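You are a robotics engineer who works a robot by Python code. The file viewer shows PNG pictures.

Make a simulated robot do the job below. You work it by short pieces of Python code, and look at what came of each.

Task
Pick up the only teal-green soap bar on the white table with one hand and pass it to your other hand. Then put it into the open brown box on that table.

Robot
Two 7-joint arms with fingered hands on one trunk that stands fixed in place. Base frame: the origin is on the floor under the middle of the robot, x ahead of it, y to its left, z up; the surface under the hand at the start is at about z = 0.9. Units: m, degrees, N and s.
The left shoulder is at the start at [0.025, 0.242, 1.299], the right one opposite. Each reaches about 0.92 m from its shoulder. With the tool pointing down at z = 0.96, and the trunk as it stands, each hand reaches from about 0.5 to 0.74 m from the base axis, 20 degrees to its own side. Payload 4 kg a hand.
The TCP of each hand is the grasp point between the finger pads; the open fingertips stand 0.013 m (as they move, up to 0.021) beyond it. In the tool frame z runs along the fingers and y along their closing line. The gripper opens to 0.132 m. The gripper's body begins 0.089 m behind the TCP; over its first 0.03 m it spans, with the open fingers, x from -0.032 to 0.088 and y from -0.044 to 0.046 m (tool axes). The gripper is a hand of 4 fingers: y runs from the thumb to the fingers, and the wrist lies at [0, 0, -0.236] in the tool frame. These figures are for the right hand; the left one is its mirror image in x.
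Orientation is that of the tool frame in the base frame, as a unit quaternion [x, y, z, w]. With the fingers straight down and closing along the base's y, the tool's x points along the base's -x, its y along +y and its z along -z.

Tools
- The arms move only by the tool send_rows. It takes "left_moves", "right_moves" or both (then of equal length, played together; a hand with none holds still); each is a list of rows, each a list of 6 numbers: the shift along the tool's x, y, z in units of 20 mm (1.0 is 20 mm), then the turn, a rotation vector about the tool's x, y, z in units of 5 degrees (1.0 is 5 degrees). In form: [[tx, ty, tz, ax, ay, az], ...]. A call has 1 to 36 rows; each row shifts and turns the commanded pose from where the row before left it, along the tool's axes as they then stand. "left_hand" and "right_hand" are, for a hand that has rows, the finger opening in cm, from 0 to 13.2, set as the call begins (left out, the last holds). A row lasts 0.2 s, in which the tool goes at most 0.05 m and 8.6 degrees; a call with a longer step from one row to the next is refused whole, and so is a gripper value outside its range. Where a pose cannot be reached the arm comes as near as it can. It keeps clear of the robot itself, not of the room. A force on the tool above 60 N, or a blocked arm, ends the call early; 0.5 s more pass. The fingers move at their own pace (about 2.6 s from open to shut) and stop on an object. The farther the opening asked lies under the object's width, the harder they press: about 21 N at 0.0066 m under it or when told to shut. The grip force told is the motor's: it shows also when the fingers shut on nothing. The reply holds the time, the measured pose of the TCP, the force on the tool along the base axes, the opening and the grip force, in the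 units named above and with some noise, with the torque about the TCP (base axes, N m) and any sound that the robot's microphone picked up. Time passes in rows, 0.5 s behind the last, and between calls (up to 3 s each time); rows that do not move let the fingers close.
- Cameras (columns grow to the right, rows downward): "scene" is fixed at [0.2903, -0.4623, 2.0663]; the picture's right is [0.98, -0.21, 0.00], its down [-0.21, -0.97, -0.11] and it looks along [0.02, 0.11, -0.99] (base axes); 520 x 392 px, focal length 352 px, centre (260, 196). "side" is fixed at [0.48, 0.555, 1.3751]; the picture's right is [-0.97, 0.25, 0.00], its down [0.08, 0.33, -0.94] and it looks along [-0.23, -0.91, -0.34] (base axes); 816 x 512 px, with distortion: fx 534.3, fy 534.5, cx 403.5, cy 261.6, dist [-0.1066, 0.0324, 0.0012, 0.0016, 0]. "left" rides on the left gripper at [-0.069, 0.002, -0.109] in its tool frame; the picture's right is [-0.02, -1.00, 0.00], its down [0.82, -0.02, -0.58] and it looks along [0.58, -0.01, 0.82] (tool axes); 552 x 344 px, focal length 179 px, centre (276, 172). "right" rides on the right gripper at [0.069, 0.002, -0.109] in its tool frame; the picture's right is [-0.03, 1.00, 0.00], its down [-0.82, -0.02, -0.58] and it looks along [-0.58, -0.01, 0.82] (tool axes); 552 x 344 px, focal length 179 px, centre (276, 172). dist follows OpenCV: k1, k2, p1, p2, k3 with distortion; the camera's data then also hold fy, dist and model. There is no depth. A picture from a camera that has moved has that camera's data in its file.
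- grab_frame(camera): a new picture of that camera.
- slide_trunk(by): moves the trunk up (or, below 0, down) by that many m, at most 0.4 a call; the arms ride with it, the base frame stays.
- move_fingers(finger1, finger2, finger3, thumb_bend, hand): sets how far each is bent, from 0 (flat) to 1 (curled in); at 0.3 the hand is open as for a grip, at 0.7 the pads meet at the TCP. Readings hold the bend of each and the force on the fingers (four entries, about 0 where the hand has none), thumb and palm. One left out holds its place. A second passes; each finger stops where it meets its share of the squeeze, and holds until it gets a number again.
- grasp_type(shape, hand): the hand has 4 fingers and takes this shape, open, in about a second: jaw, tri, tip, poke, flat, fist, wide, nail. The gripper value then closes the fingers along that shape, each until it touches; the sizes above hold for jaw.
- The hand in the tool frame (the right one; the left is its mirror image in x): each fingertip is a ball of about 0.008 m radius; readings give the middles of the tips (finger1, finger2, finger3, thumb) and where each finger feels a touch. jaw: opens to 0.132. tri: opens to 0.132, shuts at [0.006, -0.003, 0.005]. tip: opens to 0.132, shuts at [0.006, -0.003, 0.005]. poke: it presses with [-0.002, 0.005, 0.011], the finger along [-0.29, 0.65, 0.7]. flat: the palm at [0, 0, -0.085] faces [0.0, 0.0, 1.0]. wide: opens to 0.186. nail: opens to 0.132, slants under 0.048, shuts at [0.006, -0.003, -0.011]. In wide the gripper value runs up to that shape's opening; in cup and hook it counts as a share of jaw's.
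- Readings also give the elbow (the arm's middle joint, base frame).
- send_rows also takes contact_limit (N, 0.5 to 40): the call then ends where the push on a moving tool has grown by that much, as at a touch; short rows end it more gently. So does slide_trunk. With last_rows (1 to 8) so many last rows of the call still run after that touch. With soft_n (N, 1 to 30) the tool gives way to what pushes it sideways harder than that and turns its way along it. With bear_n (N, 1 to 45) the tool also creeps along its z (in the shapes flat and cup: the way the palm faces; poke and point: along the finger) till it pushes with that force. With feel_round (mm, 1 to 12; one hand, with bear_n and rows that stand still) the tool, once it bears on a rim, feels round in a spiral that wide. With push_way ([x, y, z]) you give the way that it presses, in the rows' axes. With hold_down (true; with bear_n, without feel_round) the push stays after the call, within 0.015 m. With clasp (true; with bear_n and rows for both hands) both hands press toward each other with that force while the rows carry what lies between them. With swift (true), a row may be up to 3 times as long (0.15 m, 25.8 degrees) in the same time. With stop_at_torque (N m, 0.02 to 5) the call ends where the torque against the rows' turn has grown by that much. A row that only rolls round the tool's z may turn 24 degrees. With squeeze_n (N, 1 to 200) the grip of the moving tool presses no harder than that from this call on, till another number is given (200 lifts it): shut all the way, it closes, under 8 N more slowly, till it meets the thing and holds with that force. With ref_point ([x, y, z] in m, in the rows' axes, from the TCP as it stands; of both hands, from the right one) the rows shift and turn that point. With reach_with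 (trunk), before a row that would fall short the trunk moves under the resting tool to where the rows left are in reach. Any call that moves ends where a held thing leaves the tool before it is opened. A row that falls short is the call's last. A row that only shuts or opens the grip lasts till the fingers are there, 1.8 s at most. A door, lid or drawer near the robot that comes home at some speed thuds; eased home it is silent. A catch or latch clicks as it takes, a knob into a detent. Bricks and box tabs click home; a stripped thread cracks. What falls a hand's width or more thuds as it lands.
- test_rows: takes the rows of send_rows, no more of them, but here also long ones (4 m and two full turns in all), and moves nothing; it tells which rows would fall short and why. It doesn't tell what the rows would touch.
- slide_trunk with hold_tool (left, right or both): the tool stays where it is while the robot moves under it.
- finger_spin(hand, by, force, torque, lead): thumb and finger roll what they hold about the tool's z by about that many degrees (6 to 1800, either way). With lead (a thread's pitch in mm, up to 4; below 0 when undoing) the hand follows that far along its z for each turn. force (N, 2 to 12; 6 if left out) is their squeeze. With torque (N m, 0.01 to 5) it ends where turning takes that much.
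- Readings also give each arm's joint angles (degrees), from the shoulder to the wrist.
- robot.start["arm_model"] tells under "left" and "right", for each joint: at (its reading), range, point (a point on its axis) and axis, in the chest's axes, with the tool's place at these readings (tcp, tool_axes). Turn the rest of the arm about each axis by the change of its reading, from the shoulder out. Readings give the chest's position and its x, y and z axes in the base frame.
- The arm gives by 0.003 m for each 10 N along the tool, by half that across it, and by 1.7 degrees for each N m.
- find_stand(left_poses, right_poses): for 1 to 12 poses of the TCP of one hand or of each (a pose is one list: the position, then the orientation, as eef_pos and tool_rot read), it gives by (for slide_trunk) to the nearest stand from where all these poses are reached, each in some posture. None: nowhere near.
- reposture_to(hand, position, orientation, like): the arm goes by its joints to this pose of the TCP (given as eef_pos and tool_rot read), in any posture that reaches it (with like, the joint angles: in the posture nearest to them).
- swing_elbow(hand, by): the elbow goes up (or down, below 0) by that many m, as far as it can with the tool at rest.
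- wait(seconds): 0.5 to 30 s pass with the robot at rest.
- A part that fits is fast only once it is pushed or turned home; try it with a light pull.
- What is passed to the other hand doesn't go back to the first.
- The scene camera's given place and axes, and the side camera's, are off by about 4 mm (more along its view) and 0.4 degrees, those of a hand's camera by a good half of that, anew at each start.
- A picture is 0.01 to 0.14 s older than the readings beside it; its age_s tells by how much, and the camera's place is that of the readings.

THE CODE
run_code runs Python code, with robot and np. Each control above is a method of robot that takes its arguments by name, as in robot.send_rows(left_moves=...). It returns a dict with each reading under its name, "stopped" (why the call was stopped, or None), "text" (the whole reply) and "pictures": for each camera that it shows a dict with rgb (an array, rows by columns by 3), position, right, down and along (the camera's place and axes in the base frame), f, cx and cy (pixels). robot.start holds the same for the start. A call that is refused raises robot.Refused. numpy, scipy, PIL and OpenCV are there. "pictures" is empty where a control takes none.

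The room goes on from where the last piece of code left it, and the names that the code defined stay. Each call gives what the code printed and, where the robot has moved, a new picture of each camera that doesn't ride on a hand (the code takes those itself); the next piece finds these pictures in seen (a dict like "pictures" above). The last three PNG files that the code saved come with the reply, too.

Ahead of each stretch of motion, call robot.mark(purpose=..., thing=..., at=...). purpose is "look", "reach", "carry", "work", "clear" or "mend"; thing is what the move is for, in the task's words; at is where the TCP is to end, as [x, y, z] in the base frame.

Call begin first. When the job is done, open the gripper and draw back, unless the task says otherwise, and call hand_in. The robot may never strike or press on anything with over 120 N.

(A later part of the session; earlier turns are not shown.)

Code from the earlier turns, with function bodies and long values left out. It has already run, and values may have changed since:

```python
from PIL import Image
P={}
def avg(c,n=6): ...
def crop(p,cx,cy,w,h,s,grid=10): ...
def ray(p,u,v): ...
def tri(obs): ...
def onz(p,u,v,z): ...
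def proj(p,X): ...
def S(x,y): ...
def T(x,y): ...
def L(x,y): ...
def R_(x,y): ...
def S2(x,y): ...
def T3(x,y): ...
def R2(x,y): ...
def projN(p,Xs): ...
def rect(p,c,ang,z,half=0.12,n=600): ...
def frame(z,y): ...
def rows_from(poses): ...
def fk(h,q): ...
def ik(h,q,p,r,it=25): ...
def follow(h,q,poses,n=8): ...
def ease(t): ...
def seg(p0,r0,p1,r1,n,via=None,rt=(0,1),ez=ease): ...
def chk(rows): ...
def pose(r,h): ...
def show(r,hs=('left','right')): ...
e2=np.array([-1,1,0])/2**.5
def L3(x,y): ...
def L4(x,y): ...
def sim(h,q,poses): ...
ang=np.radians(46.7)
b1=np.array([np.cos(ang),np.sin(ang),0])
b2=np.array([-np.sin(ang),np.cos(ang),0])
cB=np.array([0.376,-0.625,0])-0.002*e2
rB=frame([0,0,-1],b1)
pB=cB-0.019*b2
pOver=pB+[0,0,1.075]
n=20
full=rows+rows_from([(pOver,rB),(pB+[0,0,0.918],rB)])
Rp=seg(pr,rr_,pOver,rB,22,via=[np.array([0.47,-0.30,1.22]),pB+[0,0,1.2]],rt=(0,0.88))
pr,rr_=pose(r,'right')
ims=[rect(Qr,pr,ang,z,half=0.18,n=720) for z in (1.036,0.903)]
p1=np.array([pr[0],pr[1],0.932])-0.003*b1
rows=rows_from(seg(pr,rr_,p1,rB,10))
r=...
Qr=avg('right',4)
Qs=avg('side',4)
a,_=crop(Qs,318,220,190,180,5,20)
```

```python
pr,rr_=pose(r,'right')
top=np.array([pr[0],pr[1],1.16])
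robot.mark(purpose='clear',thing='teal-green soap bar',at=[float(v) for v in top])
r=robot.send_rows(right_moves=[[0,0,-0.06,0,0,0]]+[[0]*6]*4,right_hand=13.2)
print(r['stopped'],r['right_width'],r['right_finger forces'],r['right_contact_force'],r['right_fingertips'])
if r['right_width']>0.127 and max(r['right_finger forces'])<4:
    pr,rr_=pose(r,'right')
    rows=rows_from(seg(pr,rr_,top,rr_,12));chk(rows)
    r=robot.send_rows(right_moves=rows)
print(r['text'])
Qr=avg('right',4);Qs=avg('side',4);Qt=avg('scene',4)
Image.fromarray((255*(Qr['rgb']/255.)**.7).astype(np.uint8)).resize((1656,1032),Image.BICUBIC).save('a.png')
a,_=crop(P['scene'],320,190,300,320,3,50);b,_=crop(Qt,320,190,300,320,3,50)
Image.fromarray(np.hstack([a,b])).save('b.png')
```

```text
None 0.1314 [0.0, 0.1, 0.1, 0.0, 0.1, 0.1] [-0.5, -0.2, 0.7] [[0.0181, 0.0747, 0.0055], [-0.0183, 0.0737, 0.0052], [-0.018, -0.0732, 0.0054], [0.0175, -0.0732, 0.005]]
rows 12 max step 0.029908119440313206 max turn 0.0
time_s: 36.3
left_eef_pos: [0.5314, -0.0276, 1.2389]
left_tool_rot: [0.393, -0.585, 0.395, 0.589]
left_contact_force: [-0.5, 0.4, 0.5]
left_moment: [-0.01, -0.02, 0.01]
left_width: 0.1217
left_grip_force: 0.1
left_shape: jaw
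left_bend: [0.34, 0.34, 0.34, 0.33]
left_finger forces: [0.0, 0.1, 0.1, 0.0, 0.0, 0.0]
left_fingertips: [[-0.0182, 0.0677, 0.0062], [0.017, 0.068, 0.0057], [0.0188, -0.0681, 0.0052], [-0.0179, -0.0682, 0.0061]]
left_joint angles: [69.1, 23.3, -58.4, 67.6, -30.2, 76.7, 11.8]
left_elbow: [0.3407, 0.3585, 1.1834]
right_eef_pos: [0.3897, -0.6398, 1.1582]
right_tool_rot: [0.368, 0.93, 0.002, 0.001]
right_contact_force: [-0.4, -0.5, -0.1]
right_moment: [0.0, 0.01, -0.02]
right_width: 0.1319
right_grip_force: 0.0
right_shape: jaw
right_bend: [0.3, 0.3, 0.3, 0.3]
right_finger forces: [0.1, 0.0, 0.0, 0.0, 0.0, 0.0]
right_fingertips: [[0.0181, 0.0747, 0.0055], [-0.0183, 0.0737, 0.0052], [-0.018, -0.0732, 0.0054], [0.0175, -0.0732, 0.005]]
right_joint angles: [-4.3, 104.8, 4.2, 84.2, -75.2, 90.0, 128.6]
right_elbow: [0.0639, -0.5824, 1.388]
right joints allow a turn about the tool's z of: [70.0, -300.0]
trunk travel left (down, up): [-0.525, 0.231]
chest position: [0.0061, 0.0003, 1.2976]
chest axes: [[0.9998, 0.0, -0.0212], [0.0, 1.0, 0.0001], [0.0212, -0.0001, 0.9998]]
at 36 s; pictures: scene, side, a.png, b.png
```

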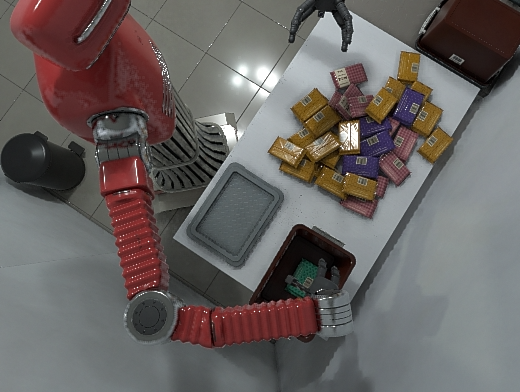

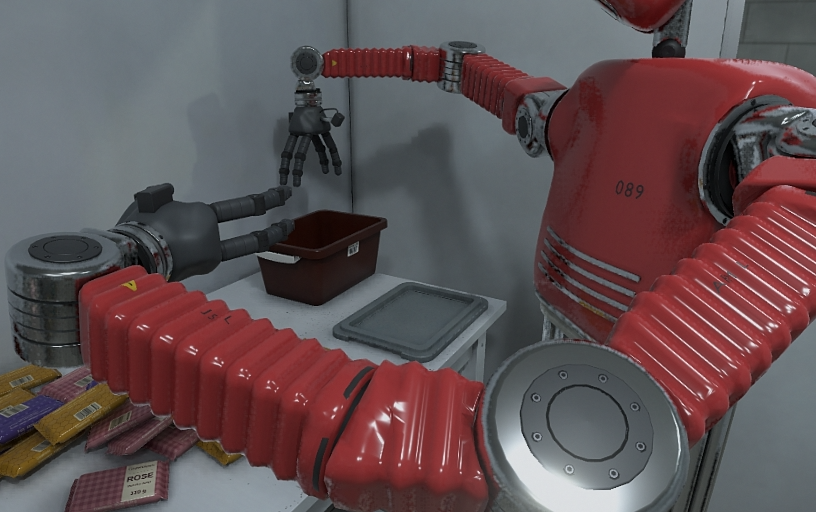

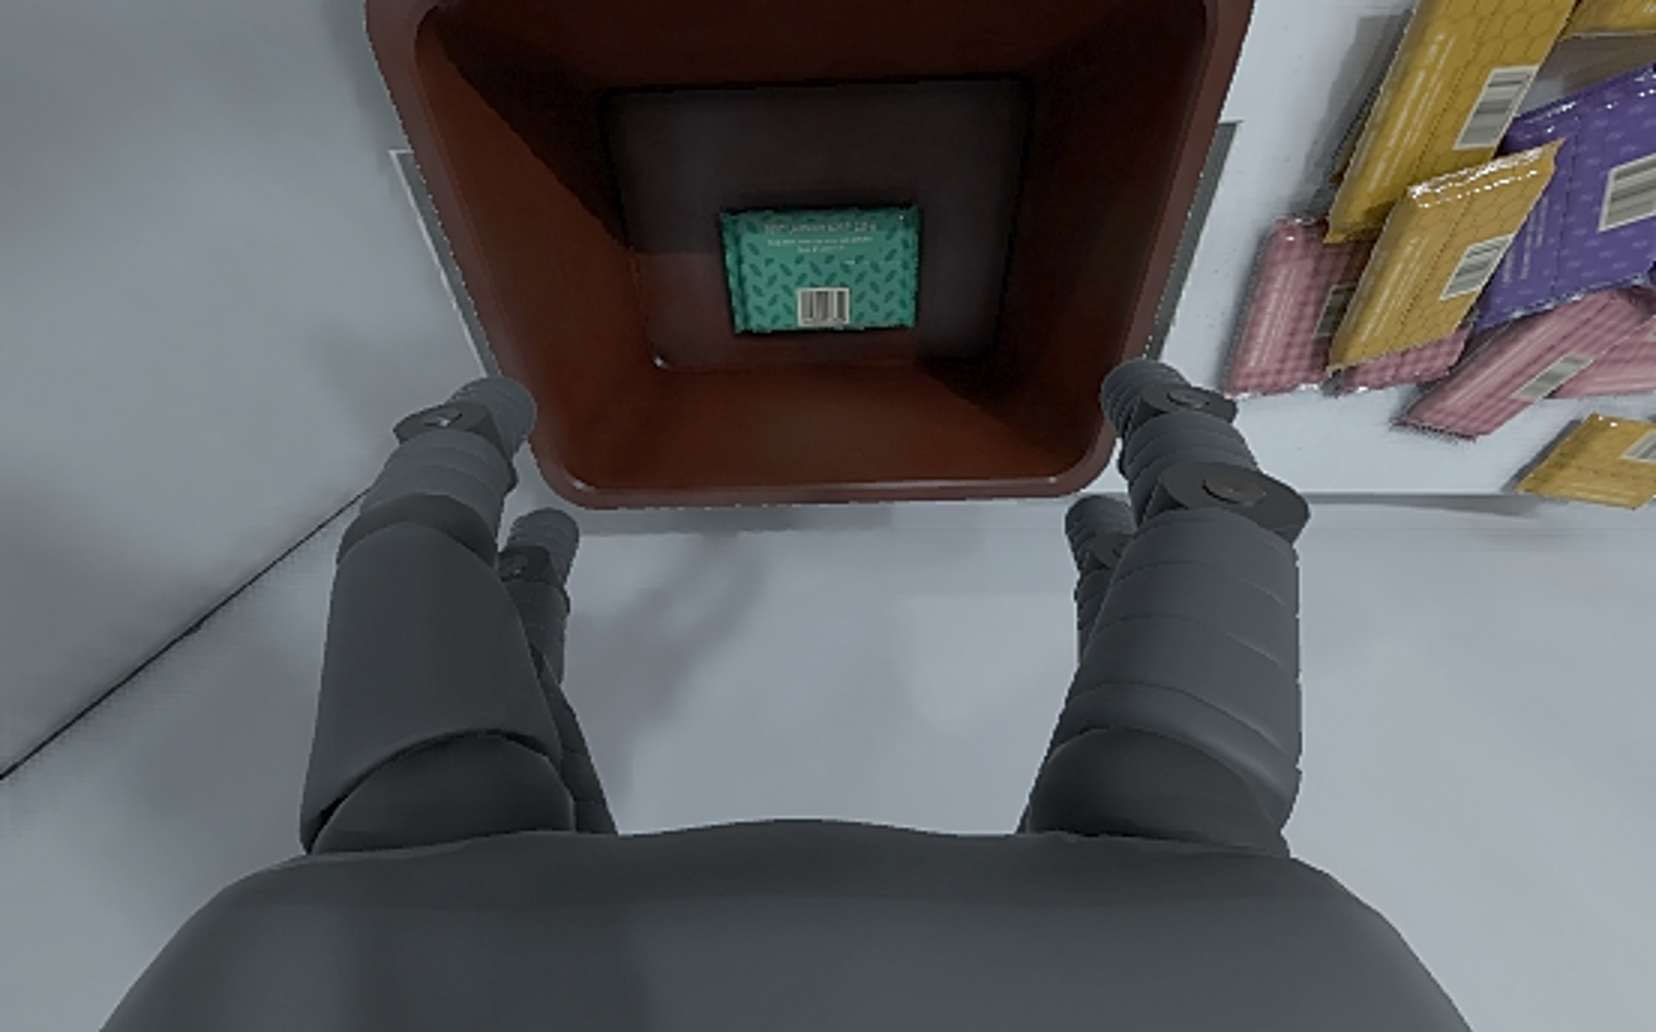

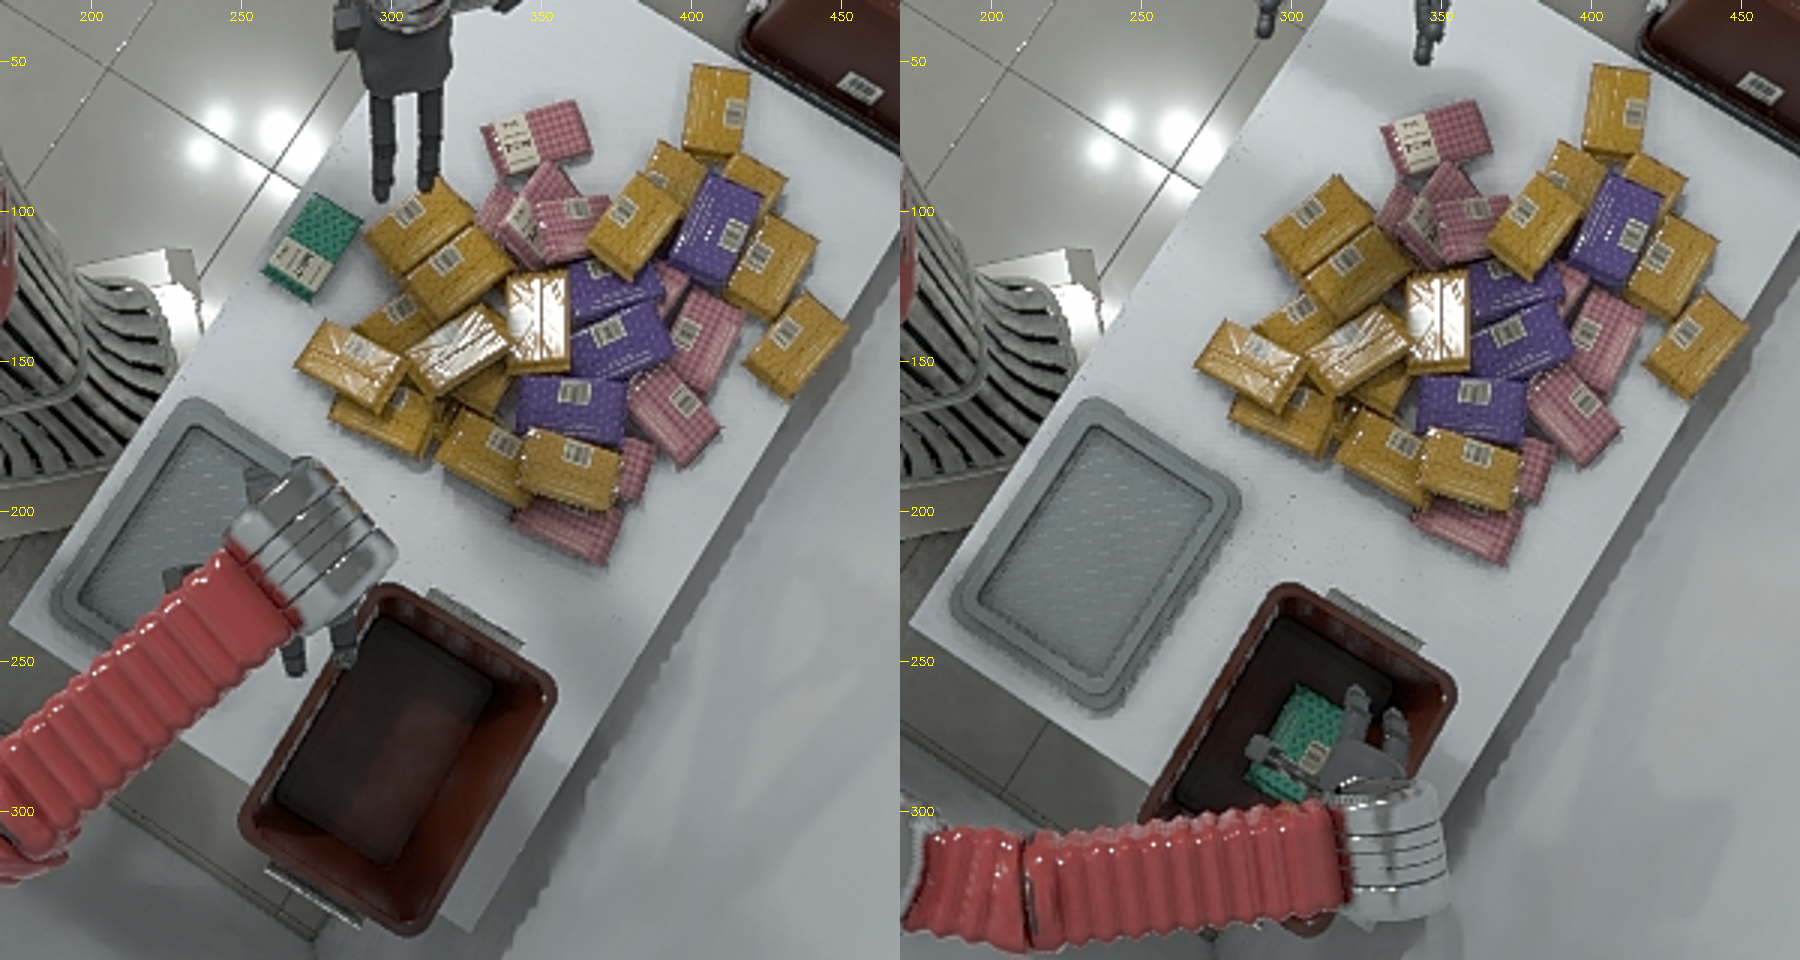

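Request:
hand_in()

```text
Handed in.
```

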